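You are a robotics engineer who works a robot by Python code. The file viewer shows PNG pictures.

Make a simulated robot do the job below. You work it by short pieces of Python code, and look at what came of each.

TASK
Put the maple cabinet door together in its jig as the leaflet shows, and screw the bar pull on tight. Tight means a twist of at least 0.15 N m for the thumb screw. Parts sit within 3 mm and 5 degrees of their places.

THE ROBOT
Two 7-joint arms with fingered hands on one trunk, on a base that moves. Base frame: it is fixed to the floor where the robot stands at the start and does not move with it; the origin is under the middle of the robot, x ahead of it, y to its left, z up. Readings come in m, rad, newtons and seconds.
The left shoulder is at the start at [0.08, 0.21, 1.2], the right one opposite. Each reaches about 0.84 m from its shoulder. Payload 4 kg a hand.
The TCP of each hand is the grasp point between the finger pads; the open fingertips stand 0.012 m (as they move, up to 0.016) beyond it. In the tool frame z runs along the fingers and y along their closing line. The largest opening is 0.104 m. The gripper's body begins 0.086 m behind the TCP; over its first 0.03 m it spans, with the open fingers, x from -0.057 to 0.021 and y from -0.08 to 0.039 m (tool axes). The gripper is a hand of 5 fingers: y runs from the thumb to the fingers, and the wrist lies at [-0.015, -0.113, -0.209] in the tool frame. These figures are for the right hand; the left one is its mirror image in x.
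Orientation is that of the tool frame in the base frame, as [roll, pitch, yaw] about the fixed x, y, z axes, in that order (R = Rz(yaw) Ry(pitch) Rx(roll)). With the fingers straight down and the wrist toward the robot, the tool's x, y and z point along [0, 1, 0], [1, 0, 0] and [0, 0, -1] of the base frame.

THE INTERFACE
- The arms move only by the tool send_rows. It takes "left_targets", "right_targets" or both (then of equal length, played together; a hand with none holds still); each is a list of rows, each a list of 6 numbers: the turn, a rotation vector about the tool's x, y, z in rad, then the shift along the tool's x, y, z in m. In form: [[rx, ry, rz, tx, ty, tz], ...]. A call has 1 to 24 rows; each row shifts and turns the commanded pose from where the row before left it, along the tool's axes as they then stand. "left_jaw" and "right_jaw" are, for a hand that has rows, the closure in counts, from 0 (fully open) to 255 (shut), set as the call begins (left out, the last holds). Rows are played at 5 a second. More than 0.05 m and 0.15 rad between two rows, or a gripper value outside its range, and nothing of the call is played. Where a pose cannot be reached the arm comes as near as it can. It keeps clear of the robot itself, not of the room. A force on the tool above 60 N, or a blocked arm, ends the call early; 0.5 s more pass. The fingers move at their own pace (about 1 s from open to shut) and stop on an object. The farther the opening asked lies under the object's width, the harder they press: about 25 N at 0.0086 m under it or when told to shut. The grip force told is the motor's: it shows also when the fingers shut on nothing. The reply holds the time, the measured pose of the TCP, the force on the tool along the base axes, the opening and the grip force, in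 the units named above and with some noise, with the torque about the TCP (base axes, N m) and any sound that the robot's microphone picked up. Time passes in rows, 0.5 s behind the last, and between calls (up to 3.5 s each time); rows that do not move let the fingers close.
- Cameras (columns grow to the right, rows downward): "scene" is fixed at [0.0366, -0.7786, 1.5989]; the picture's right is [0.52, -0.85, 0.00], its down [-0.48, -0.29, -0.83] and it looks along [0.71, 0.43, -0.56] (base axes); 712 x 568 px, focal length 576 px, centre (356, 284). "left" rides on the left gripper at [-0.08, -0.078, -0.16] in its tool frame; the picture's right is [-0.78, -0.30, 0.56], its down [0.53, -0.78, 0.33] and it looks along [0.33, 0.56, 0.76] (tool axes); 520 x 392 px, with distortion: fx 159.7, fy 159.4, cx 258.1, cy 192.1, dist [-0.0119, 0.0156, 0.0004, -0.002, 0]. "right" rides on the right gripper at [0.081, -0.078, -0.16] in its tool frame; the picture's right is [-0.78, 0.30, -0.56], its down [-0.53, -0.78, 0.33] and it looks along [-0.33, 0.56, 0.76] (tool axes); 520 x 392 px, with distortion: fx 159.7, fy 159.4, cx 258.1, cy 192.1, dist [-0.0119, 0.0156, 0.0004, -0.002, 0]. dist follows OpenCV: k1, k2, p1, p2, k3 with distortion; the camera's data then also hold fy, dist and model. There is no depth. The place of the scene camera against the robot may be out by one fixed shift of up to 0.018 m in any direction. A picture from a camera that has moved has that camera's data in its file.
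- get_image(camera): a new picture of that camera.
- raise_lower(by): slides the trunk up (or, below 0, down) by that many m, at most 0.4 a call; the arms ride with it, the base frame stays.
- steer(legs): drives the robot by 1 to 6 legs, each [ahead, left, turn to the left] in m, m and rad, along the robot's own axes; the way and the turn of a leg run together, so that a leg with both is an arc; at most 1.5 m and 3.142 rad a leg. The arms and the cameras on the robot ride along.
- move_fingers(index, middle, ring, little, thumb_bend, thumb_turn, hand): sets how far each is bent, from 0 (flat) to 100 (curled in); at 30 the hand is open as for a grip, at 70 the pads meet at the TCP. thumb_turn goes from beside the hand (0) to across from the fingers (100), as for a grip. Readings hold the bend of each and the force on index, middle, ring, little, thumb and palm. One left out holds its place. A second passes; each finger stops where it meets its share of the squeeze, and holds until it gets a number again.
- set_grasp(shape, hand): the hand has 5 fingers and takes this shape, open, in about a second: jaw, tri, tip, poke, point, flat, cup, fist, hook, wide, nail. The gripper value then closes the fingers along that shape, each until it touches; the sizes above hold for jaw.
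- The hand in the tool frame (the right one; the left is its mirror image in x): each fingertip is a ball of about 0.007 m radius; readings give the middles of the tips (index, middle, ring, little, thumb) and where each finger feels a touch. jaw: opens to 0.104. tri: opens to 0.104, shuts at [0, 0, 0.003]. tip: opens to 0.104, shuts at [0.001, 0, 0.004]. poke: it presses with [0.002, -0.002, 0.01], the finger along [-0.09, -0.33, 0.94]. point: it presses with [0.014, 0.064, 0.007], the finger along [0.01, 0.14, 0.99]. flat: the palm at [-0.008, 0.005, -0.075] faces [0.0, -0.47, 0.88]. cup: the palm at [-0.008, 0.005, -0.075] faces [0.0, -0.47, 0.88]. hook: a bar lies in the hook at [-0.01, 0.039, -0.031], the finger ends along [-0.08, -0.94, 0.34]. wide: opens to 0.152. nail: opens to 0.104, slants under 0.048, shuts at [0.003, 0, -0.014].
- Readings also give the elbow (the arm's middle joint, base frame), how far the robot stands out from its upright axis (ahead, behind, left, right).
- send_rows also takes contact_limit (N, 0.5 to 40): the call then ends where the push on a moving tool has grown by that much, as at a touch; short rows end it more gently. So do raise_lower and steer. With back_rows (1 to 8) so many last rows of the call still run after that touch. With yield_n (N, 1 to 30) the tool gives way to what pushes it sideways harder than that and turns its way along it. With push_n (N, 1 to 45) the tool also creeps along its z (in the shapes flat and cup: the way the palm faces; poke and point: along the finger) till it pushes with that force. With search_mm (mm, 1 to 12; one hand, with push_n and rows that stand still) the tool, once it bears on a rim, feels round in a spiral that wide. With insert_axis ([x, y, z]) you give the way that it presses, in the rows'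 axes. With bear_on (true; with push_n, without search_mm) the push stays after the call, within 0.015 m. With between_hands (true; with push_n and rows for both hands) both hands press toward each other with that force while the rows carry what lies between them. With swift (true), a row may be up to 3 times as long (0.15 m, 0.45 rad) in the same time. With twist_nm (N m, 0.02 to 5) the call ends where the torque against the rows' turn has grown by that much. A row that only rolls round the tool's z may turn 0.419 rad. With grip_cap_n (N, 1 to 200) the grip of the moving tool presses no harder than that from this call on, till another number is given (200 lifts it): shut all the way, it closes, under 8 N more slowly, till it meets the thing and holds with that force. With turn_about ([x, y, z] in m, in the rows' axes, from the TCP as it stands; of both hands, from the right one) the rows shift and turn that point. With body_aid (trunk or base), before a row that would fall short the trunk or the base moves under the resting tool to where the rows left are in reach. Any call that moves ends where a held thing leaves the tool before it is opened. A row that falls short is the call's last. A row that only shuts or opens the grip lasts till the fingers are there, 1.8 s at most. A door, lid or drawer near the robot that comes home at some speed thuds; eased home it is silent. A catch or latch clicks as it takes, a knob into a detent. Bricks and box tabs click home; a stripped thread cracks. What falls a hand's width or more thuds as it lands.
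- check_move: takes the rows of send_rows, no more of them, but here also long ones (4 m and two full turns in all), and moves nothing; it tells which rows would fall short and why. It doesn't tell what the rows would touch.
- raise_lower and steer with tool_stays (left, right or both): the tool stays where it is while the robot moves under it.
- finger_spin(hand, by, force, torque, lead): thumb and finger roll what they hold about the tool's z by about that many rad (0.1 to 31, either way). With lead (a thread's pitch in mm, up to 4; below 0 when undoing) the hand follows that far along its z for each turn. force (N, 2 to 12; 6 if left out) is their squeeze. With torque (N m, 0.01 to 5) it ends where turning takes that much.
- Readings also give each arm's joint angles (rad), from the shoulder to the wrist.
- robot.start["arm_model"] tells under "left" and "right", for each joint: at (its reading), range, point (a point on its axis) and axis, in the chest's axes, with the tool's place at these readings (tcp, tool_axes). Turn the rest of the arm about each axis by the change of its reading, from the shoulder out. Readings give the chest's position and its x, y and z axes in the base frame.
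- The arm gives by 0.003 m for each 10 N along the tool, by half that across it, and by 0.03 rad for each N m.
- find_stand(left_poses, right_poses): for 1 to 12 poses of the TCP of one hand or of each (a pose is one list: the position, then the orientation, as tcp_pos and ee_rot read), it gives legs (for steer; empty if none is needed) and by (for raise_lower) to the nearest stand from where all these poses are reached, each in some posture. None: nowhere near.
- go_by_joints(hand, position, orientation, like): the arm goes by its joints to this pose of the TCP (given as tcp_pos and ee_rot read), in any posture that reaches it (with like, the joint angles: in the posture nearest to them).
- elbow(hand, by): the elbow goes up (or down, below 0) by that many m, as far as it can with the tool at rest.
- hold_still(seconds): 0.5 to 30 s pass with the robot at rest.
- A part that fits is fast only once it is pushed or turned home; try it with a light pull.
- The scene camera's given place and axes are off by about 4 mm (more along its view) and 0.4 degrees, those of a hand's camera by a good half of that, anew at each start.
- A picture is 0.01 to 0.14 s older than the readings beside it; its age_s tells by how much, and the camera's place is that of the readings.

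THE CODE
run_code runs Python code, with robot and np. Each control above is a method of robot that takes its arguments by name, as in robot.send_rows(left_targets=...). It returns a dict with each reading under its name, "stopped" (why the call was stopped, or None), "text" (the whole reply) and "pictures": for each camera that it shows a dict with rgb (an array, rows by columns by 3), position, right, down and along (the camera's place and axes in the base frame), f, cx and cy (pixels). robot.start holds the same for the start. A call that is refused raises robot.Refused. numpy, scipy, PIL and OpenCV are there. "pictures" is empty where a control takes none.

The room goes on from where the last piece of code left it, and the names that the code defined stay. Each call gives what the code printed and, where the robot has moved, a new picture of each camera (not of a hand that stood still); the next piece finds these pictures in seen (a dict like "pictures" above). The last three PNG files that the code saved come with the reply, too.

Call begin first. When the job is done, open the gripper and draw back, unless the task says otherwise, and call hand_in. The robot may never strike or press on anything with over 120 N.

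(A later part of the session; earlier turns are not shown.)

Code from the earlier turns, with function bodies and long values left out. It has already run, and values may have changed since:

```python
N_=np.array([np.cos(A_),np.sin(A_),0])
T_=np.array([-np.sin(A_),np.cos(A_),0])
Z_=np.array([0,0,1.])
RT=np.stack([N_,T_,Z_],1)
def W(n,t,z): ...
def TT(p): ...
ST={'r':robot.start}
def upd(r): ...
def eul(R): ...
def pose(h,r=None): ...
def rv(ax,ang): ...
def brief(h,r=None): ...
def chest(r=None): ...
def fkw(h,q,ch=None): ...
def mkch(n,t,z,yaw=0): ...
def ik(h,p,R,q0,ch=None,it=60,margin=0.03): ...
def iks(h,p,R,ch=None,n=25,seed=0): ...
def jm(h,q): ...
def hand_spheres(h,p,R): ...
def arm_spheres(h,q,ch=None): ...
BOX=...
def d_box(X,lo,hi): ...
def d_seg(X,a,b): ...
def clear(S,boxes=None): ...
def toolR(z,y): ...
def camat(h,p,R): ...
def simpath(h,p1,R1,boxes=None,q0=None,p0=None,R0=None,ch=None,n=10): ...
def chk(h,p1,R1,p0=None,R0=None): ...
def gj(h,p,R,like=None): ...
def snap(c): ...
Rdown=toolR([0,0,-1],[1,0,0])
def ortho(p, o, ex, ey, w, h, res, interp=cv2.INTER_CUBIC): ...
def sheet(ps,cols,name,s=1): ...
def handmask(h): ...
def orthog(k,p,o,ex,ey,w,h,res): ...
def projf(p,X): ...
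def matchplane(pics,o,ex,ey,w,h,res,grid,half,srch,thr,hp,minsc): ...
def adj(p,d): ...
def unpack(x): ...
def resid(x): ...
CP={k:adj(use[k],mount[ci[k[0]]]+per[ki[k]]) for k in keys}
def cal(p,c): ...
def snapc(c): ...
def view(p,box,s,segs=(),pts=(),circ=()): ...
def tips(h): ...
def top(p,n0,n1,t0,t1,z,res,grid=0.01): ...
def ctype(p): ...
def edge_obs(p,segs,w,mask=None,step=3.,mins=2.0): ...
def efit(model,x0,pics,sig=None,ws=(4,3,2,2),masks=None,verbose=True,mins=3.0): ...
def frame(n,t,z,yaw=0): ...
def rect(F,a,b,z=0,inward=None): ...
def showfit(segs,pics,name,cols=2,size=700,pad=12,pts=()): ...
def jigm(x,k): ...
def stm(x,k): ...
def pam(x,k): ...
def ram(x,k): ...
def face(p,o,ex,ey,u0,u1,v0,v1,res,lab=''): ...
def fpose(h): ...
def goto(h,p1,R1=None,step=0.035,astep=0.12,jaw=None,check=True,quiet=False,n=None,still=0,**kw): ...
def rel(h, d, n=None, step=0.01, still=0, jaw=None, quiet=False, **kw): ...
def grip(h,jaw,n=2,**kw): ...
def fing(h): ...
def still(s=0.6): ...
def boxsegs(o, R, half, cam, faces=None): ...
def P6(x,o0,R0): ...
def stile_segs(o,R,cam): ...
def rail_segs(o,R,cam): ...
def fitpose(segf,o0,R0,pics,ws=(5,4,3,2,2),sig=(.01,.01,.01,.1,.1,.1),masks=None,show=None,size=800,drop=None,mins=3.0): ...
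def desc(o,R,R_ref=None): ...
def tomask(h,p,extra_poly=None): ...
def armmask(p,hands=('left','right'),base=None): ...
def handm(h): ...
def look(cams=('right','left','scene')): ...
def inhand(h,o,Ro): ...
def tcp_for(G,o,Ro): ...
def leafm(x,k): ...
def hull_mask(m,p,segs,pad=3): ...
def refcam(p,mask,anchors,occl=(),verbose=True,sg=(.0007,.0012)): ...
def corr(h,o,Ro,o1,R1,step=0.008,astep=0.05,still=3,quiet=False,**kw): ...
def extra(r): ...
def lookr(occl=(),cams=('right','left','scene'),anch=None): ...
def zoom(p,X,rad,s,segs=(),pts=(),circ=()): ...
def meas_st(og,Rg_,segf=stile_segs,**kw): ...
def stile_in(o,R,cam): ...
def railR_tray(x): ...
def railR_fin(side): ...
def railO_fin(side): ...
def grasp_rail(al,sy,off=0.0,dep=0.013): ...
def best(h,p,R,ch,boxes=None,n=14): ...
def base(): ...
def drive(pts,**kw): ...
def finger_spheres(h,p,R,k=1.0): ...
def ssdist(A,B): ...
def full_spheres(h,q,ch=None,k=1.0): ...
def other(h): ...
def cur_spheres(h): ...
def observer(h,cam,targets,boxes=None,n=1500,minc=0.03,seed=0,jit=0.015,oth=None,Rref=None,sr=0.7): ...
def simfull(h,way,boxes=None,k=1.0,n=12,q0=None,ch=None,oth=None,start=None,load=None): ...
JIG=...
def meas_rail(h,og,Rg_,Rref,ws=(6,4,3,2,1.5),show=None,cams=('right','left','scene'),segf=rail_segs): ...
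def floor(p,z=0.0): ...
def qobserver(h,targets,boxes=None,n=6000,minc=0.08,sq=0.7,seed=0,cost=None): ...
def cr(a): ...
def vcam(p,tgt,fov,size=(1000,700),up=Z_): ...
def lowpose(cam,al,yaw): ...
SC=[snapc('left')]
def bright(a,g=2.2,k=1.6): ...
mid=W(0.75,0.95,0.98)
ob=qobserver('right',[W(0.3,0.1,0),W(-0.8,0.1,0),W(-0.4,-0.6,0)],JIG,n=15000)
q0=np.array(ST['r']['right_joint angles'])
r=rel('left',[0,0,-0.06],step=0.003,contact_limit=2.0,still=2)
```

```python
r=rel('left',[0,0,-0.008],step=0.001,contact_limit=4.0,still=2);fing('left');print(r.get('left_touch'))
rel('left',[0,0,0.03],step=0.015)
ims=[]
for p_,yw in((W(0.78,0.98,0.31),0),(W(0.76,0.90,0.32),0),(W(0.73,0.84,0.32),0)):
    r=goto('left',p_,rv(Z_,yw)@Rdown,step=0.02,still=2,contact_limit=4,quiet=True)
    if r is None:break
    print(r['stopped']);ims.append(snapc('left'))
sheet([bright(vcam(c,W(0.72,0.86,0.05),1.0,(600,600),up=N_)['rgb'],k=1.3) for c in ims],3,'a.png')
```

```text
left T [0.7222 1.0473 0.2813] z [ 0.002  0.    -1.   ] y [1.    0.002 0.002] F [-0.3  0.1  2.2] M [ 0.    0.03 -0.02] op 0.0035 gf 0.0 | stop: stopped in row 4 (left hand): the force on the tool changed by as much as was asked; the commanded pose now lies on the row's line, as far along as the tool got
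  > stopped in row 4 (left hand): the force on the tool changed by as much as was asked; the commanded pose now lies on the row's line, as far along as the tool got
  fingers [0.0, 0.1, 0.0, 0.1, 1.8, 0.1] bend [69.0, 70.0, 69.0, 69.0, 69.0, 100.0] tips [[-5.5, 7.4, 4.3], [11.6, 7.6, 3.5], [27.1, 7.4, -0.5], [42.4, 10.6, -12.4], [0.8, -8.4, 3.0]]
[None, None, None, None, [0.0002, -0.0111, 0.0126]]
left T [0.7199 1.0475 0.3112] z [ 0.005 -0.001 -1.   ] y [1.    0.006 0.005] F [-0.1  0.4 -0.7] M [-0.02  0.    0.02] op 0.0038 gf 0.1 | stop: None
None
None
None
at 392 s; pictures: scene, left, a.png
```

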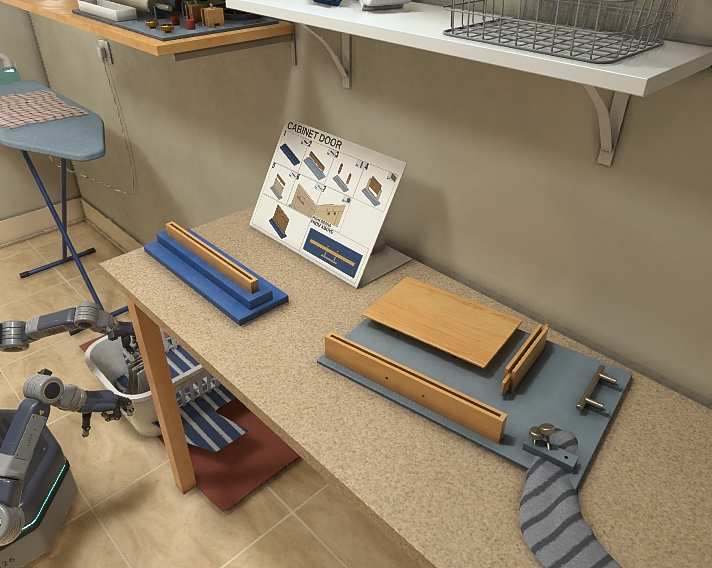

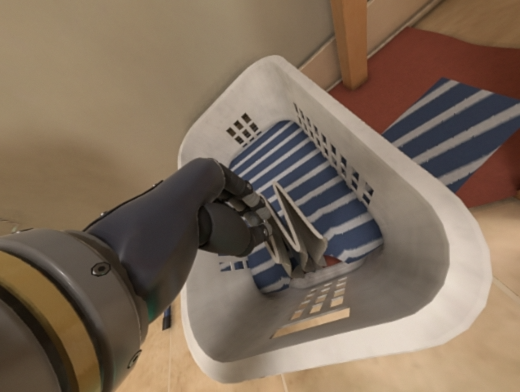

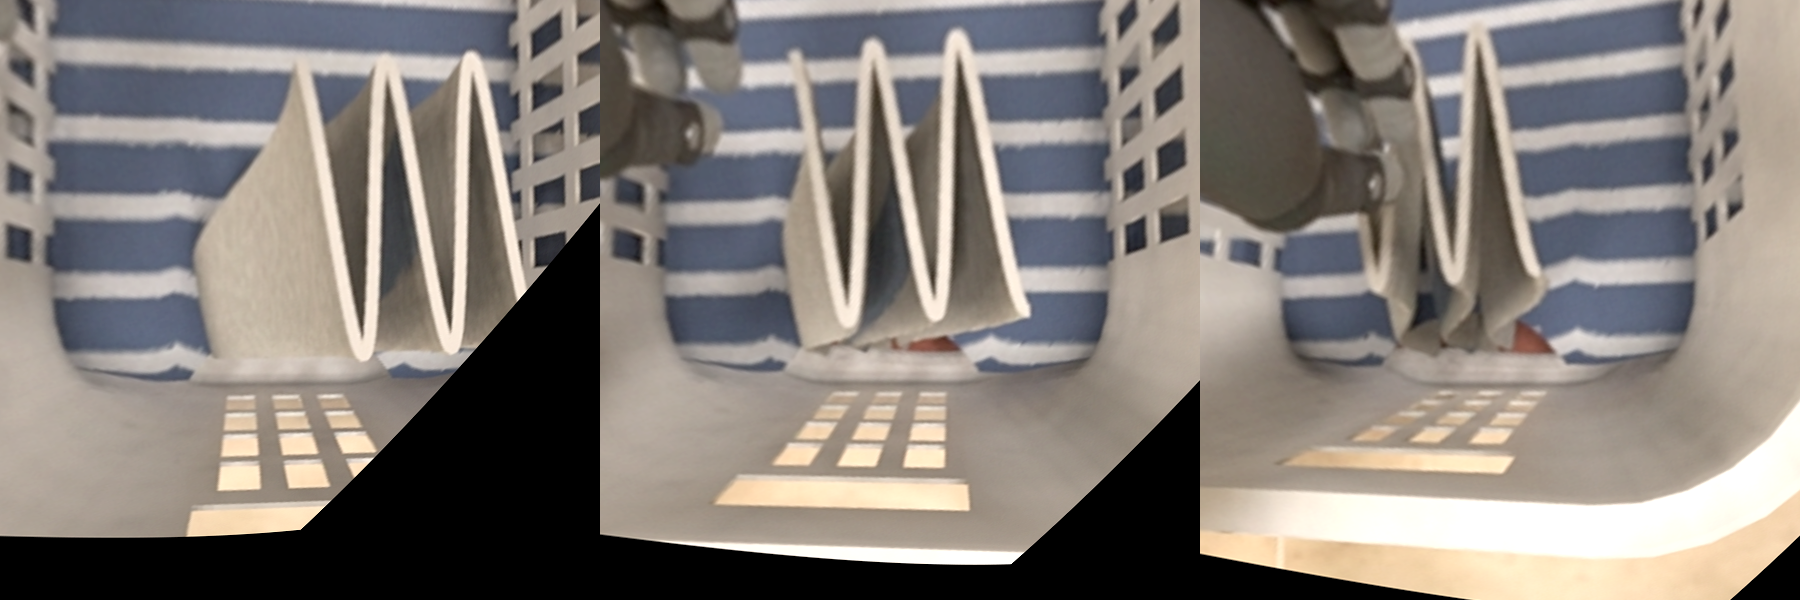

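```python
CP['b6']=snapc('left')
tg=W(1.10,0.48,0.02)
V=[vcam(CP[k] if isinstance(k,str) else k,tg,0.2/np.linalg.norm(tg-(CP[k] if isinstance(k,str) else k)['position']),(450,450)) for k in('b6','b5',SC[-1],'b2')]
for v in V:print(TT(v['position']))
sheet([bright(v['rgb']) for v in V],4,'a.png')
tg=W(0.9,0.55,0.02)
sheet([bright(top(CP['b6'],0.65,1.2,0.28,0.8,0.02,0.0008,0.05),k=2.0),bright(top(CP['b5'],0.65,1.2,0.28,0.8,0.02,0.0008,0.05),k=2.0)],2,'b.png')
```

```text
[0.6557 0.7613 0.4714]
[0.4235 0.5822 0.5796]
[0.3411 0.7087 0.0832]
[0.2107 0.222  0.0945]
at 392 s; pictures: a.png, b.png
```

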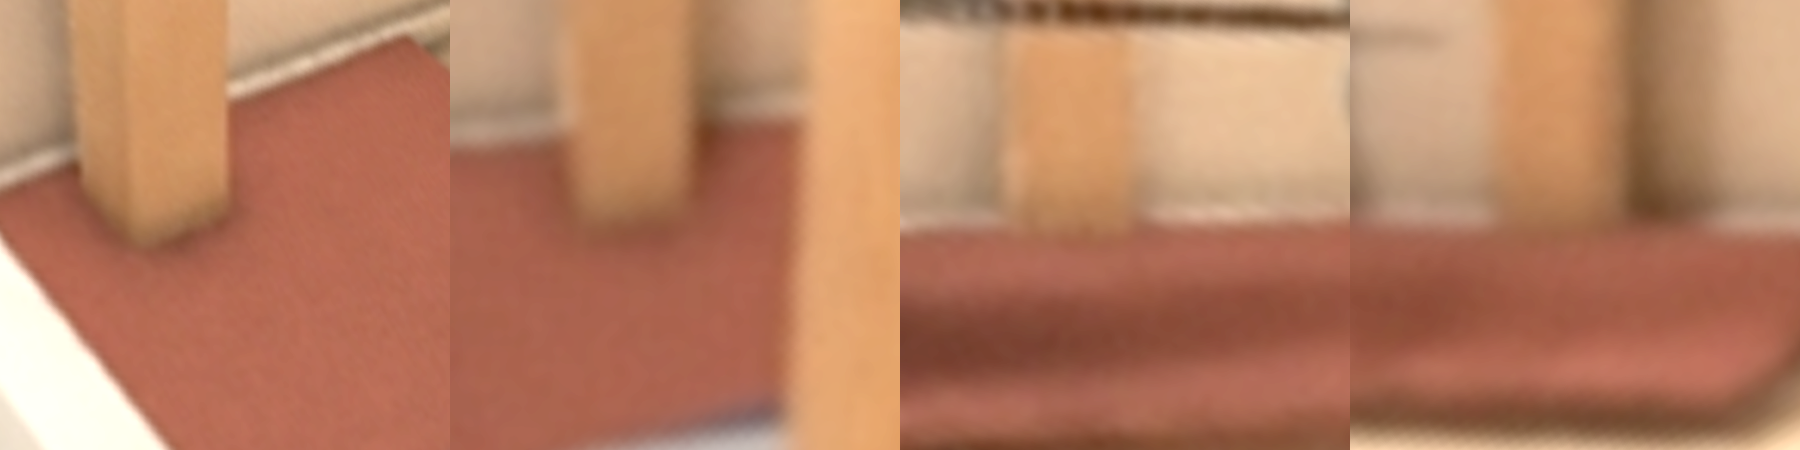

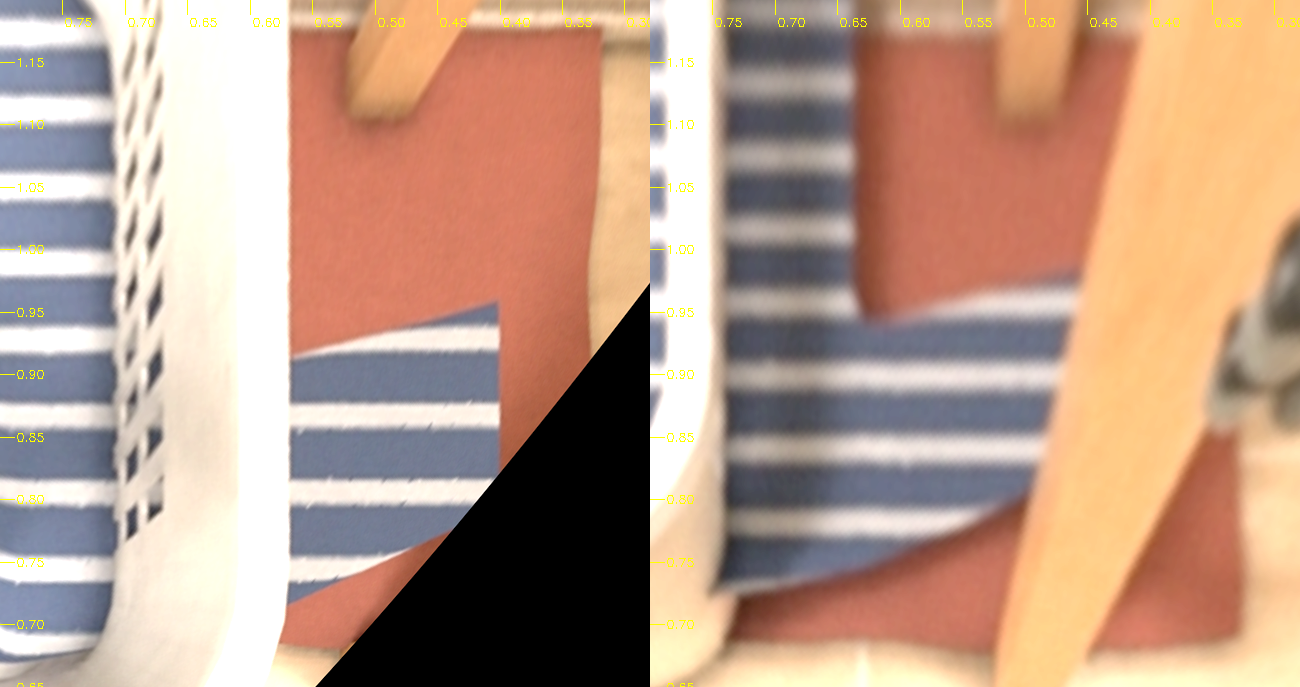

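```python
lib=r'''
def d_basket(X):
    z=np.clip(X[:,2],0,0.268);hn=0.228+0.052*z/0.268;ht=0.137+0.05*z/0.268;rc=0.08
    q=np.stack([np.abs(X[:,0]-0.887)-hn+rc,np.abs(X[:,1]-0.87)-ht+rc],1)
    sd=np.linalg.norm(np.maximum(q,0),axis=1)+np.minimum(q.max(1),0)-rc
    return np.hypot(np.maximum(np.abs(sd)-0.008,0),np.maximum(X[:,2]-0.268,0))
_clear0=clear if 'd_basket' not in clear.__code__.co_names else _clear0
def clear(S,boxes=None):
    a=_clear0(S,boxes);b=(round(float((d_basket(S[:,:3]@RT)-S[:,3]).min()),3),'basketwall');return min(a,b)
'''
exec(lib); open('lib8.py','w').write(lib)
BOX.pop('basket',None)
goto('left',W(0.60,0.98,0.42),Rdown)
pr=W(0.22,0.32,0.30);Rr=rv(Z_,-0.6)@rv(T_,0.2)@Rdown
print(best('right',pr,Rr,chest()))
b=best('right',pr,Rr,chest());q0=np.array(ST['r']['right_joint angles']);print(q0)
q,e=ik('right',pr,Rr,q0);print(q,e,[clear(full_spheres('right',q0+(q-q0)*f)) for f in np.linspace(0,1,6)],TT(fkw('right',q)[2][3]))
del BOX['floor']
for tz in(0.63,0.72,0.78):
  ch=mkch(0.30,0.70,tz)
  for (n,t,yw,tl) in((0.76,0.94,0,0.5),(0.72,0.87,0,0.6),(0.76,0.80,0,0.5),(0.90,0.94,0,0.2)):
    R=rv(Z_,yw)@rv(T_,tl)@Rdown;print(tz,n,t,best('left',W(n,t,0.02),R,ch,n=16))
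```

```text
left T [0.5994 0.9819 0.4197] z [ 0.003 -0.001 -1.   ] y [1.    0.002 0.003] F [-0.2  0.3  0.2] M [ 0.   -0.01  0.  ] op 0.004 gf 0.0 | stop: None
(array([ 0.7544,  1.2303,  1.8179,  2.0605, -0.8096, -1.807 , -2.2321]), 0.2, (0.127, 'legFL'), array([0.45, 0.41, 0.53]))
[ 1.686  1.005 -1.297  2.381  1.009 -1.578  0.45 ]
[ 1.8375  0.1249  0.0145  2.0659  0.4606 -1.9771 -1.0154] 0.010731564349378444 [(0.069, 'legFL'), (0.064, 'legFL'), (0.146, 'legFL'), (0.241, 'legFL'), (0.272, 'floor'), (0.264, 'floor')] [0.2227 0.5739 0.3287]
0.63 0.76 0.94 (array([ 0.6008,  0.9588, -2.1171,  0.8106, -1.8517,  0.6642, -2.6036]), 0.4, (0.015, 'basketwall'), array([0.58, 1.07, 0.47]))
0.63 0.72 0.87 (array([ 0.5136,  0.8924, -2.0255,  0.8924, -1.9845,  0.8176, -2.4305]), 0.54, (0.042, 'basketwall'), array([0.58, 1.05, 0.45]))
0.63 0.76 0.8 (array([ 0.256 ,  0.8714, -1.8902,  0.7568, -2.0635,  0.7857, -2.3023]), 0.68, (-0.015, 'basketwall'), array([0.6 , 0.99, 0.44]))
0.63 0.9 0.94 (array([-0.0021,  0.9176,  2.1622,  0.18  ,  1.3285,  0.3991,  2.7572]), 0.15, (0.017, 'basketwall'), array([0.62, 0.9 , 0.46]))
0.72 0.76 0.94 None
0.72 0.72 0.87 (array([-0.2373,  0.7151,  2.0453,  0.2297, -1.7684, -0.5941, -0.1138]), 0.19, (0.049, 'basketwall'), array([0.57, 0.85, 0.5 ]))
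0.72 0.76 0.8 None
0.72 0.9 0.94 None
0.78 0.76 0.94 None
0.78 0.72 0.87 None
0.78 0.76 0.8 None
0.78 0.9 0.94 None
at 394 s; pictures: scene, left
```

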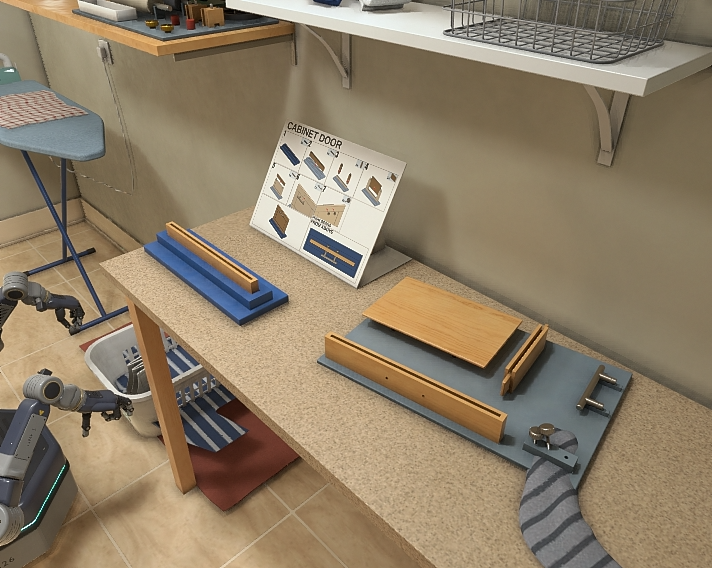

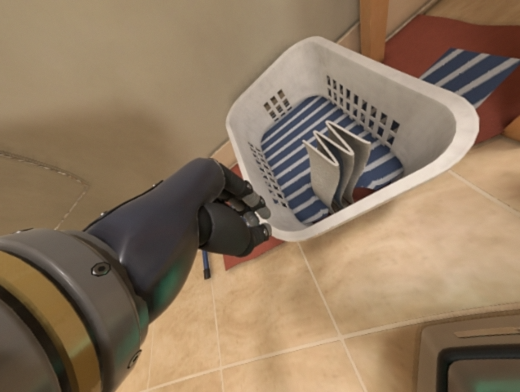

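```python
BOX['floor']=([-3,-3,-1],[3,3,0.0])
w=(W(0.36,0.22,0.34),rv(Z_,-0.5)@Rdown);simfull('right',[w]);goto('right',*w)
goto('left',W(0.56,1.0,0.42),Rdown)
drive([(0.15,0.71),(0.305,0.71)],contact_limit=20)
Rpr=rv(T_,0.45)@Rdown
del BOX['floor']
pa=W(0.76,0.93,0.31)
for q in iks('left',pa,Rpr,n=14):
    if TT(fkw('left',q)[2][3])[1]>0.9:
        print(q.round(2),TT(fkw('left',q)[2][3]).round(2),clear(full_spheres('left',q,k=0.2)));simfull('left',[(W(0.76,0.93,0.02),Rpr)],q0=q,start=(pa,Rpr),k=0.2)
print(ST['r']['left_joint angles']);simfull('left',[(pa,Rpr),(W(0.76,0.93,0.02),Rpr)],k=0.2)
```

```text
sim [ 1.87  0.47 -0.47  1.8   0.7  -1.71 -0.61] clear (0.079, 'legFL') other 0.290 err 0.0001 jm 0.00
right T [0.3614 0.218  0.3415] z [ 0.002 -0.003 -1.   ] y [ 0.881 -0.474  0.004] F [1.8 0.4 0. ] M [0.   0.   0.02] op 0.102 gf 0.0 | stop: None
left T [0.5596 0.9993 0.4201] z [ 0.007 -0.003 -1.   ] y [ 1.    -0.006  0.007] F [-0.1 -0.8  0. ] M [-0.01 -0.    0.01] op 0.004 gf 0.0 | stop: None
base [ 0.305   0.7084 -0.002 ] z 0.6271 None
   left [0.7149 0.9104 0.4203] clear (0.102, 'basketwall') elbow [0.49 1.05 0.38]
   right [0.5157 0.1287 0.3415] clear (0.198, 'table') elbow [0.38 0.39 0.35]
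[ 0.71  0.73 -0.93  1.66 -2.58  1.87 -2.77] [0.52 1.06 0.39] (0.082, 'basketwall')
  sim [ 0.65  0.46 -1.08  0.91 -2.75  0.99 -2.92] clear (-0.015, 'basketwall') other 0.350 err 0.0000 jm 0.07
[ 0.54  2.05 -2.49  1.66 -1.14  0.58 -2.4 ] [0.6  1.06 0.78] (0.082, 'basketwall')
  sim [ 0.43  1.14 -2.54  0.91 -1.61  0.4  -2.3 ] clear (0.021, 'basketwall') other 0.361 err 0.0002 jm 0.00
[ 0.54  2.04 -2.48  1.66 -1.15  0.58 -2.39] [0.6  1.07 0.78] (0.082, 'basketwall')
  sim [ 0.43  1.14 -2.54  0.91 -1.61  0.4  -2.3 ] clear (0.021, 'basketwall') other 0.361 err 0.0002 jm 0.00
[ 0.73  1.86 -2.18  1.66 -1.46  0.83 -2.29] [0.58 1.12 0.72] (0.078, 'iron')
  sim [ 0.48  1.1  -2.44  0.91 -1.73  0.47 -2.32] clear (0.021, 'basketwall') other 0.363 err 0.0000 jm 0.11
[0.808, 0.642, -0.887, 2.274, 0.438, -1.96, 0.457]
  sim [ 0.7   0.71 -0.9   1.66  0.54 -1.88  0.36] clear (0.082, 'basketwall') other 0.349 err 0.0000 jm 0.05
  sim [ 0.64  0.45 -1.05  0.91  0.38 -1.    0.21] clear (-0.016, 'basketwall') other 0.350 err 0.0000 jm 0.19
at 404 s; pictures: scene, right, left
```

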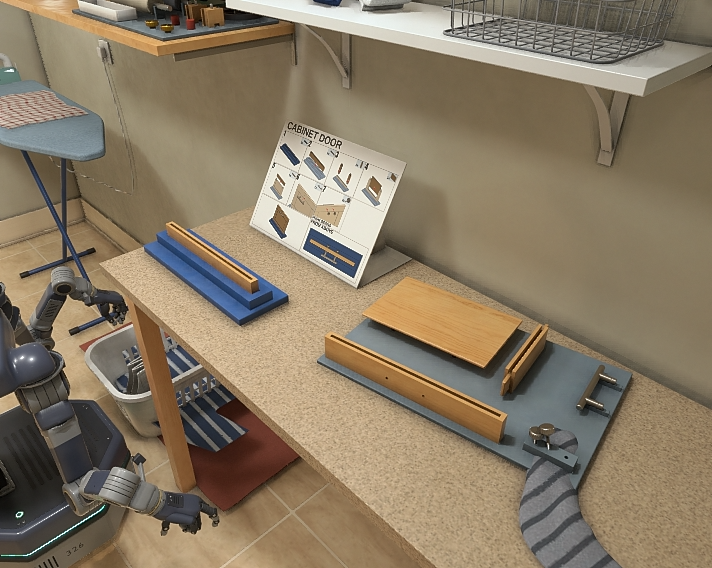

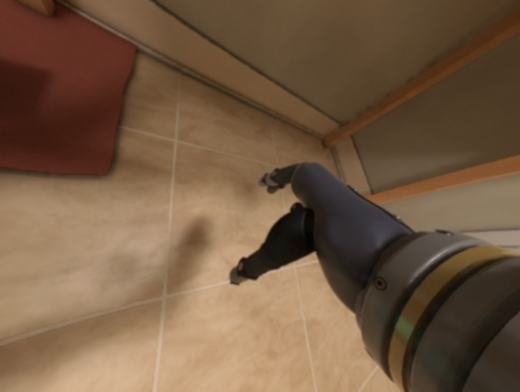

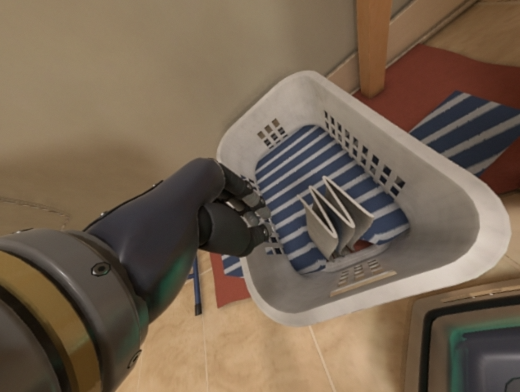

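```python
def cl(h,k=0.2):return clear(full_spheres(h,np.array(ST['r'][h+'_joint angles']),k=k))
goto('left',W(0.77,0.92,0.30),Rpr)
r=goto('left',W(0.77,0.92,0.20),Rpr,step=0.006,contact_limit=3);print(cl('left'),TT(r['left_elbow']))
if not r['stopped']:
    r=upd(robot.elbow(hand='left',by=0.12));brief('left');print(cl('left'),TT(r['left_elbow']),r['left_joint angles'])
    simfull('left',[(W(0.77,0.92,0.015),Rpr)],k=0.2)
```

```text
left T [0.7711 0.9205 0.2998] z [-0.438  0.003 -0.899] y [ 0.899  0.003 -0.438] F [-0.5 -0.1 -0.1] M [ 0.01  0.   -0.03] op 0.004 gf 0.1 | stop: None
left T [0.7695 0.9187 0.2013] z [-0.435 -0.002 -0.901] y [ 0.901 -0.001 -0.435] F [ 0.6 -0.4  0.4] M [-0.01  0.01  0.01] op 0.004 gf 0.1 | stop: None
(0.065, 'basketwall') [0.484  1.0218 0.3648]
left T [0.7696 0.9181 0.2008] z [-0.435 -0.004 -0.901] y [ 0.901  0.002 -0.435] F [0.2 0.5 0. ] M [ 0.02 -0.01 -0.05] op 0.004 gf 0.0 | stop: None
(0.066, 'basketwall') [0.5351 1.1321 0.4824] [0.874, 1.045, -1.705, 1.468, 0.927, -1.248, 0.707]
  sim [ 0.64  0.77 -1.75  0.84  0.87 -0.79  0.54] clear (0.021, 'basketwall') other 0.362 err 0.0000 jm 0.79
at 411 s; pictures: scene, left
```

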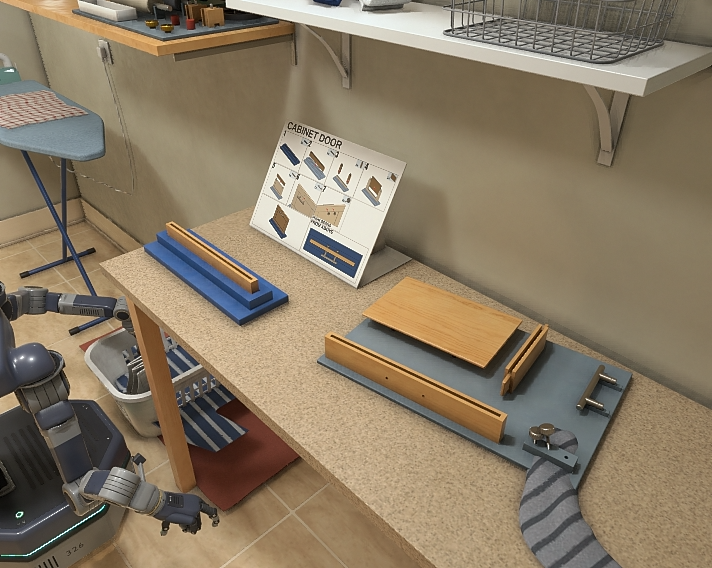

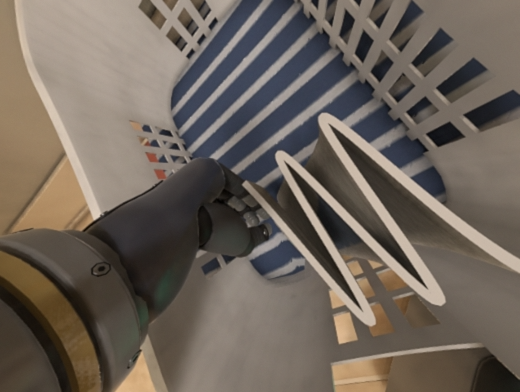

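```python
for z in(0.12,0.06,0.008):
    r=goto('left',W(0.77,0.92,z),Rpr,step=0.004,contact_limit=3);print(cl('left'),TT(r['left_elbow']),r.get('left_touch'))
    if r['stopped'] or cl('left')[0]<0.012:break
fing('left');print(np.array([TT(x) for x in tips('left')]))
```

```text
left T [0.7688 0.9206 0.1216] z [-0.435 -0.002 -0.901] y [ 0.901  0.002 -0.435] F [0.1 0.1 0.1] M [ 0.02 -0.01  0.  ] op 0.004 gf 0.1 | stop: None
(0.049, 'basketwall') [0.5308 1.1109 0.4475] None
left T [0.7709 0.9195 0.0599] z [-0.435  0.002 -0.9  ] y [ 0.9   -0.007 -0.435] F [-0.8  0.1 -0.3] M [ 0.03  0.02 -0.01] op 0.004 gf 0.0 | stop: None
(0.039, 'basketwall') [0.5351 1.0852 0.4257] None
left T [0.7711 0.9208 0.0298] z [-0.43   0.004 -0.903] y [ 0.903  0.003 -0.43 ] F [-0.  -1.1  2.1] M [ 0.03 -0.01 -0.03] op 0.004 gf 0.1 | stop: stopped in row 10 (left hand): the force on the tool changed by as much as was asked; the commanded pose now lies on the row's line, as far along as the tool got
  > stopped in row 10 (left hand): the force on the tool changed by as much as was asked; the commanded pose now lies on the row's line, as far along as the tool got
(0.026, 'basketwall') [0.5368 1.0705 0.4186] [None, [0.0112, 0.0177, 0.0059], None, None, None]
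  fingers [0.1, 1.9, 0.1, 0.0, 0.0, 0.1] bend [69.0, 70.0, 70.0, 69.0, 68.0, 100.0] tips [[-5.5, 7.4, 4.3], [11.6, 7.6, 3.5], [27.1, 7.4, -0.5], [42.4, 10.6, -12.4], [0.8, -8.4, 3.0]]
[[0.7759 0.9153 0.0227]
 [0.7764 0.9324 0.0234]
 [0.778  0.9479 0.0272]
 [0.786  0.9632 0.0366]
 [0.7622 0.9216 0.0307]]
at 422 s; pictures: scene, left
```

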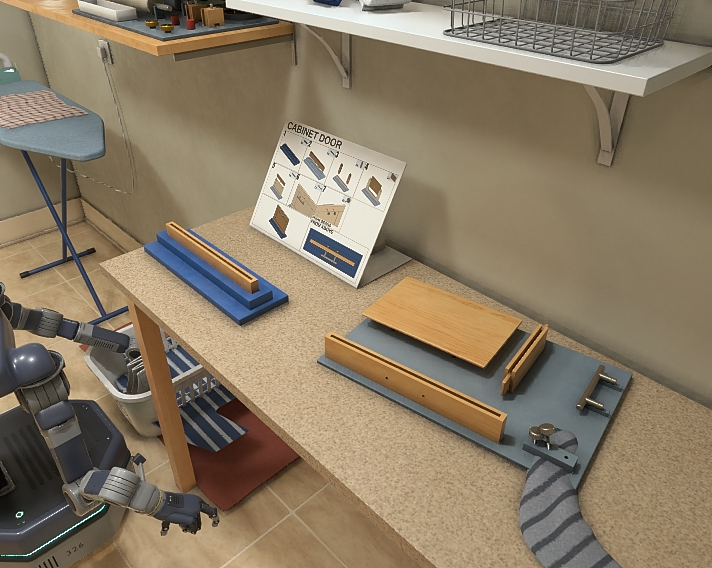

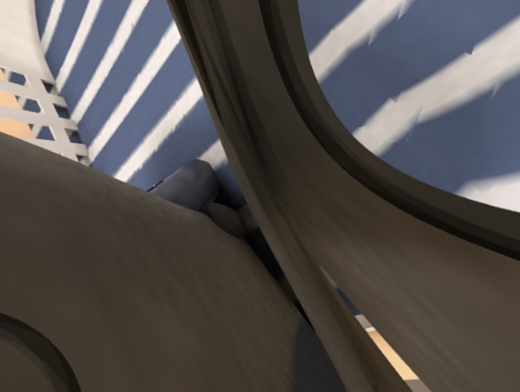

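```python
def touches(h):
    r=ST['r'];p,R=pose(h);T=r.get(h+'_touch') or []
    return [(i,TT(p+R@np.array(t)).round(4).tolist()) for i,t in enumerate(T) if t is not None]
PR=[]
def probe(n,t,R=None,z0=0.075,z1=0.006):
    R=Rpr if R is None else R
    q,sm=simq('left',[(W(n,t,z0),R),(W(n,t,0.028),R)])
    if sm[:,0].min()<0.008 or sm[:,2].max()>0.002:print('skip',n,t,sm.round(3).tolist());return
    p=TT(pose('left')[0])
    if p[2]<z0-0.005:goto('left',W(p[0],p[1],z0),step=0.015,quiet=True)
    r=goto('left',W(n,t,z0),R,step=0.008,contact_limit=3,quiet=True)
    if r is None:return
    if not r['stopped']: r=goto('left',W(n,t,z1),R,step=0.004,contact_limit=3,quiet=True,check=False)
    print('probe',n,t,'tcp',TT(pose('left')[0]),'F',TT(r['left_ft_force']).round(1),touches('left'),bool(r['stopped']),cl('left'));PR.append((n,t,TT(pose('left')[0]),touches('left')))
import io,contextlib
def simq(h,way,k=0.2,**kw):
    with contextlib.redirect_stdout(io.StringIO()):return simfull(h,way,k=k,n=4,**kw)
print(touches('left'))
for n,t in((0.77,0.87),(0.86,0.88),(0.86,0.93)):probe(n,t)
```

```text
[(1, [0.7845, 0.9321, 0.0169])]
probe 0.77 0.87 tcp [0.7699 0.8696 0.0178] F [0.7 0.3 2.8] [(0, [0.7728, 0.8673, 0.0036])] True (0.028, 'basketwall')
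probe 0.86 0.88 tcp [0.8606 0.8804 0.018 ] F [0.3 0.2 1.9] [(0, [0.8629, 0.8748, 0.0036])] True (0.065, 'basketwall')
probe 0.86 0.93 tcp [0.8621 0.9293 0.0363] F [0.  0.3 2.7] [(1, [0.8699, 0.9378, 0.0227])] True (0.024, 'basketwall')
at 445 s; pictures: scene, left
```

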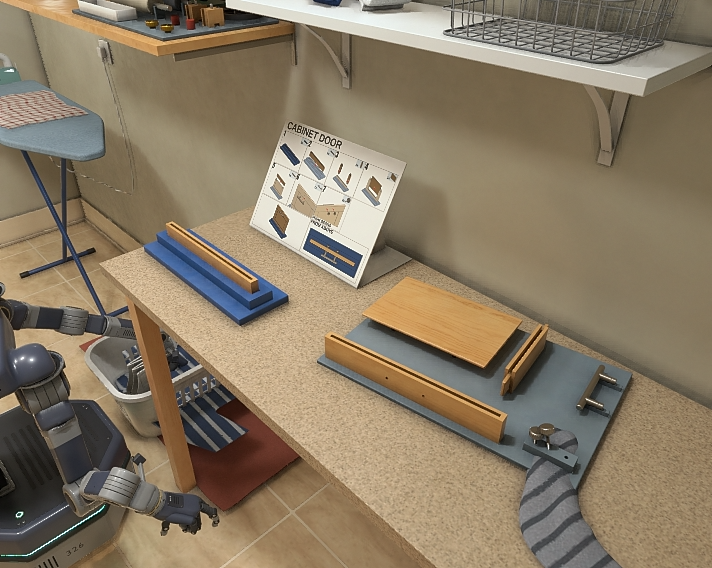

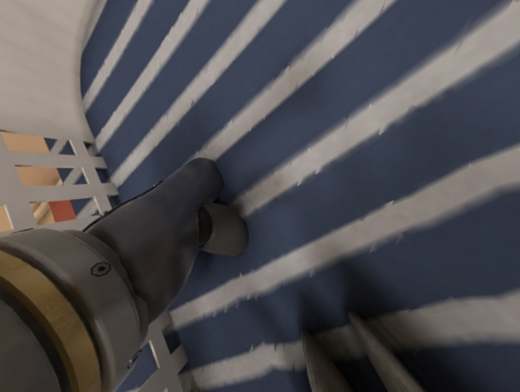

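```python
goto('left',W(0.86,0.90,0.12),step=0.015,quiet=True)
upd(robot.set_grasp(shape='poke',hand='left'));fing('left')
Rpk=rv(T_,0.22)@Rdown;tipo=np.array([-0.002,-0.002,0.01])
def poke(n,t,z0=0.036,z1=0.018):
    f=lambda z:W(n,t,z)-Rpk@tipo
    p,R=pose('left');tp=TT(p+R@tipo)
    if tp[2]<z0-0.004:rel('left',[0,0,z0-tp[2]],step=0.01,quiet=True)
    r=goto('left',f(z0),Rpk,step=0.012,quiet=True)
    if r is None:return None
    r=goto('left',f(z1),Rpk,step=0.003,contact_limit=2.5,quiet=True,check=False)
    p,R=fpose('left');tp=TT(p+R@tipo);hit=tp[2]>z1+0.0025 and (bool(r['stopped']) or bool(touches('left')))
    print('poke',round(n,4),round(t,4),'tip',tp,touches('left'),bool(r['stopped']),'HIT' if hit else '-',cl('left'));return hit
print(simq('left',[(W(0.86,0.90,0.06),Rpk),(W(0.84,0.90,0.025),Rpk),(W(0.92,0.92,0.025),Rpk)])[1])
goto('left',W(0.86,0.90,0.07),Rpk,step=0.012,contact_limit=4)
def bis(f,lo,hi,n):
    for i in range(n):
        m=(lo+hi)/2;h_=f(m)
        if h_ is None:break
        if h_:hi=m
        else:lo=m
    return lo,hi
e1=bis(lambda t:poke(0.86,t),0.89,0.938,4);print(e1)
```

```text
fingers [0.1, 0.0, 0.1, 0.0, 0.0, 0.0] bend [69.0, 91.0, 91.0, 92.0, 100.0, 94.0] tips [[-1.2, 6.0, 4.7], [9.0, -4.1, -44.6], [25.1, -8.5, -49.0], [38.2, -8.9, -56.0], [-11.2, 2.1, -39.1]]
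[[0.057  0.3597 0.     0.7808]
 [0.031  0.358  0.0002 0.7344]
 [0.033  0.3411 0.0025 0.    ]]
left T [0.8605 0.8989 0.0692] z [-0.217  0.004 -0.976] y [ 0.976  0.001 -0.217] F [ 0.   0.  -0.3] M [-0.   -0.02 -0.03] op 0.0002 gf 0.0 | stop: None
poke 0.86 0.914 tip [0.859  0.9135 0.0178] [] False - (0.037, 'basketwall')
poke 0.86 0.926 tip [0.8605 0.9259 0.0221] [(0, [0.8647, 0.9302, 0.0223])] True HIT (0.026, 'basketwall')
poke 0.86 0.92 tip [0.8608 0.9197 0.0185] [] False - (0.03, 'basketwall')
poke 0.86 0.923 tip [0.8593 0.9229 0.0179] [] False - (0.026, 'basketwall')
(0.9229999999999999, 0.9259999999999999)
at 463 s; pictures: scene, left
```

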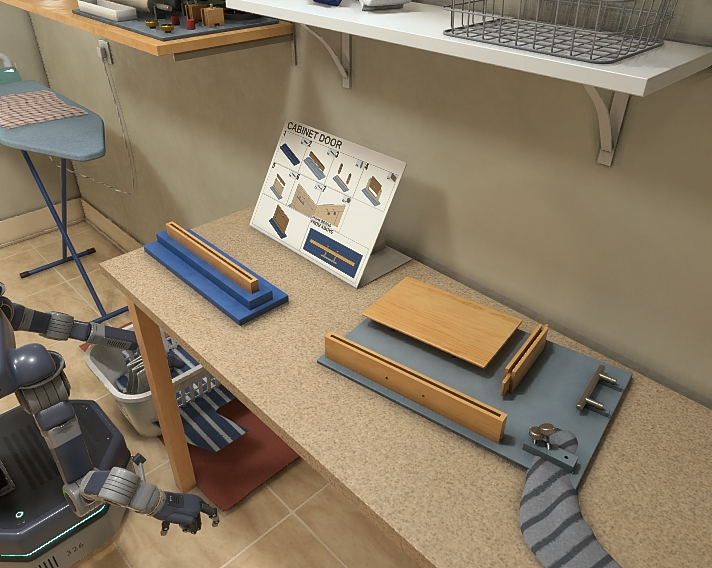

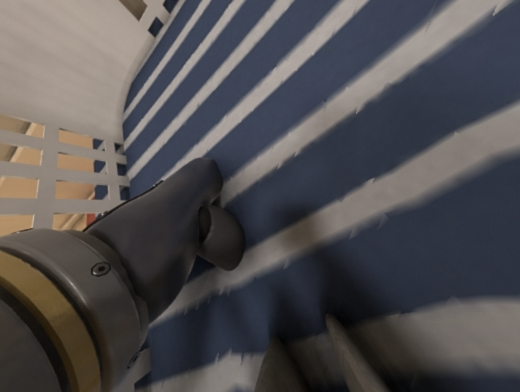

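```python
e2=bis(lambda t:poke(0.90,t),0.905,0.953,4);print(e2)
e3=bis(lambda t:poke(0.825,t),0.90,0.94,3);print(e3)
e4=bis(lambda n:poke(n,0.935),0.778,0.826,3);print(e4)
```

```text
poke 0.9 0.929 tip [0.8985 0.9301 0.0171] [] False - (0.021, 'basketwall')
poke 0.9 0.941 tip [0.9003 0.9404 0.0241] [(0, [0.904, 0.9397, 0.0244])] True HIT (0.01, 'basketwall')
poke 0.9 0.935 tip [0.8993 0.9353 0.0198] [] False - (0.015, 'basketwall')
poke 0.9 0.938 tip [0.9017 0.9388 0.0239] [(0, [0.9058, 0.9415, 0.0226])] True HIT (0.013, 'basketwall')
(0.935, 0.9380000000000001)
poke 0.825 0.92 tip [0.8254 0.9192 0.0239] [(0, [0.8303, 0.9225, 0.0234])] True HIT (0.016, 'basketwall')
poke 0.825 0.91 tip [0.8243 0.9092 0.0182] [] False - (0.015, 'basketwall')
poke 0.825 0.915 tip [0.8243 0.9147 0.0165] [] False - (0.014, 'basketwall')
(0.9149999999999999, 0.9199999999999999)
poke 0.802 0.935 tip [0.803  0.9344 0.0248] [(0, [0.8074, 0.9308, 0.0234])] True HIT (0.002, 'basketwall')
poke 0.79 0.935 tip [0.7904 0.935  0.0179] [] False - (-0.007, 'basketwall')
poke 0.796 0.935 tip [0.795  0.935  0.0179] [(0, [0.7993, 0.9318, 0.0154])] False - (-0.006, 'basketwall')
(0.796, 0.802)
at 497 s; pictures: scene, left
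```

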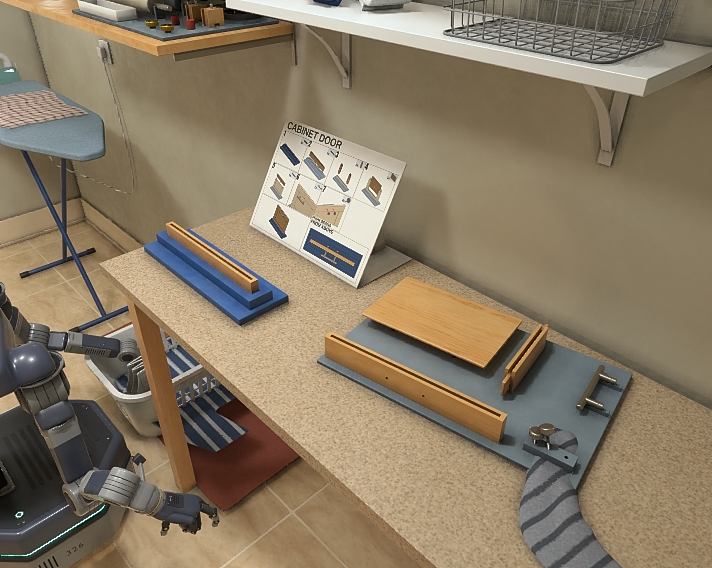

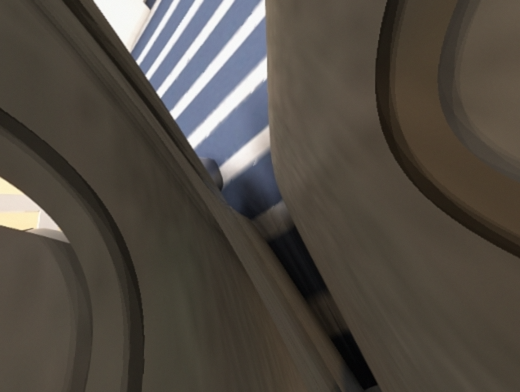

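```python
rel('left',[0.02,-0.01,0.03],step=0.01,quiet=True)
Rdr=rv(N_,0.18)@rv(T_,0.2)@Rdown
f=lambda n,t,z:W(n,t,z)-Rdr@tipo
print(simq('left',[(f(0.875,0.956,0.05),Rdr),(f(0.875,0.956,0.023),Rdr),(f(0.82,0.875,0.023),Rdr)])[1])
goto('left',f(0.875,0.956,0.045),Rdr,step=0.008,contact_limit=3)
r=goto('left',f(0.875,0.956,0.018),Rdr,step=0.002,contact_limit=3,check=False);print(touches('left'),cl('left'))
r=rel('left',[0,0,-0.001],n=1,still=3);print(touches('left'))
```

```text
[[0.008  0.3574 0.     0.6839]
 [0.003  0.3539 0.0002 0.5323]
 [0.019  0.3526 0.     0.6264]]
left T [0.8802 0.9564 0.0546] z [-0.206  0.172 -0.963] y [ 0.979  0.036 -0.203] F [-0.5 -0.  -0.8] M [-0.01 -0.03  0.  ] op 0.0002 gf 0.0 | stop: None
left T [0.879  0.9561 0.0342] z [-0.201  0.177 -0.964] y [ 0.98   0.038 -0.197] F [-0.7 -0.3  1.2] M [ 0.01 -0.02  0.02] op 0.0002 gf 0.1 | stop: stopped in row 12 (left hand): the force on the tool changed by as much as was asked; the commanded pose now lies on the row's line, as far along as the tool got
  > stopped in row 12 (left hand): the force on the tool changed by as much as was asked; the commanded pose now lies on the row's line, as far along as the tool got
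[(0, [0.8795, 0.953, 0.0227])] (0.003, 'basketwall')
left T [0.8795 0.9562 0.0348] z [-0.198  0.176 -0.964] y [ 0.98   0.037 -0.195] F [ 0.1 -0.3  1.1] M [-0.02  0.04 -0.02] op 0.0002 gf 0.1 | stop: None
  > left_mean force (n t z) [ 0.13 -0.01  1.81]
[(0, [0.8791, 0.9527, 0.0244])]
at 505 s; pictures: scene, left
```

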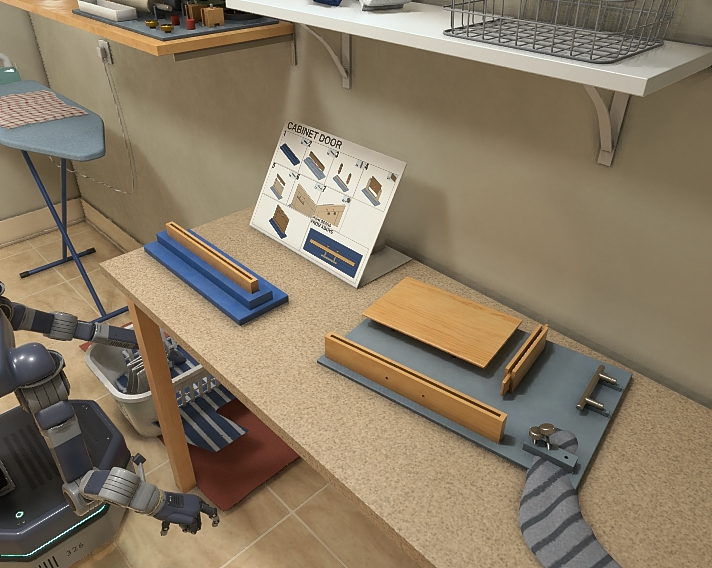

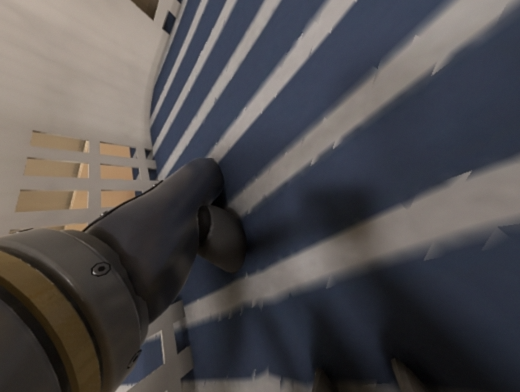

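```python
r=rel('left',[0,0,-0.0016],n=1,still=3)
for i in range(5):
    r=rel('left',[-0.011,-0.017,0],n=4,still=3,quiet=True);F_=TT(r['left_mean force']);print(TT(pose('left')[0]),F_.round(1),touches('left'),r['stopped'])
    if F_[2]<3:rel('left',[0,0,-0.0008],n=1,quiet=True)
    if F_[2]>9:rel('left',[0,0,0.0008],n=1,quiet=True)
    if not touches('left') or touches('left')[0][1][2]<0.019:break
```

```text
left T [0.8797 0.9563 0.035 ] z [-0.198  0.176 -0.964] y [ 0.98   0.037 -0.195] F [-1.3 -1.   5.9] M [-0.02  0.03 -0.01] op 0.0002 gf 0.0 | stop: None
  > left_mean force (n t z) [-0.87 -0.72  5.72]
[0.8703 0.9393 0.0345] [1.2 1.7 8.9] [(0, [0.8729, 0.9366, 0.0214])] None
[0.8586 0.9222 0.0341] [1.  0.6 5.8] [(0, [0.8575, 0.9189, 0.0232])] None
[0.8454 0.9048 0.0332] [-0.6  1.   4.5] [(0, [0.8443, 0.9012, 0.023])] None
[0.8342 0.8867 0.0309] [ 0.1 -0.1  0.2] [] None
at 514 s; pictures: scene, left
```

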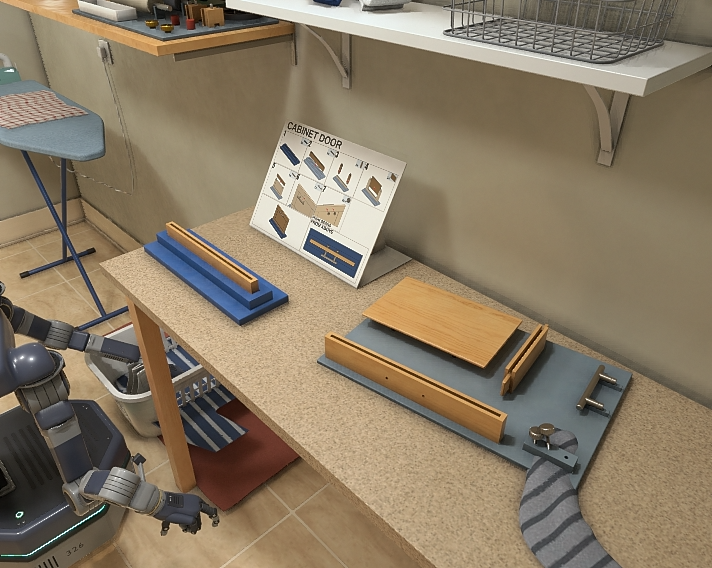

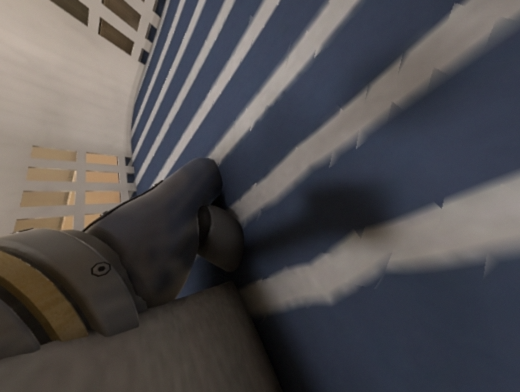

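```python
rel('left',[0,0,0.02],step=0.01,quiet=True)
Rpk=rv(N_,0.05)@rv(T_,0.25)@Rdown
e1=bis(lambda t:poke(0.84,t),0.875,0.915,3);print(e1)
e2=bis(lambda t:poke(0.895,t),0.87,0.95,4);print(e2)
```

```text
poke 0.84 0.895 tip [0.8389 0.8948 0.0231] [(0, [0.8441, 0.8984, 0.0231])] True HIT (0.032, 'basketwall')
poke 0.84 0.885 tip [0.8393 0.8845 0.0179] [] False - (0.031, 'basketwall')
poke 0.84 0.89 tip [0.8392 0.8906 0.0176] [] False - (0.028, 'basketwall')
(0.89, 0.895)
poke 0.895 0.91 tip [0.8965 0.9102 0.0247] [(0, [0.9012, 0.9128, 0.0238])] True HIT (0.044, 'basketwall')
poke 0.895 0.89 tip [0.8934 0.891  0.016 ] [] False - (0.061, 'basketwall')
poke 0.895 0.9 tip [0.8952 0.9016 0.0184] [] False - (0.051, 'basketwall')
poke 0.895 0.905 tip [0.8949 0.9054 0.0172] [] False - (0.047, 'basketwall')
(0.9049999999999999, 0.9099999999999999)
at 537 s; pictures: scene, left
```

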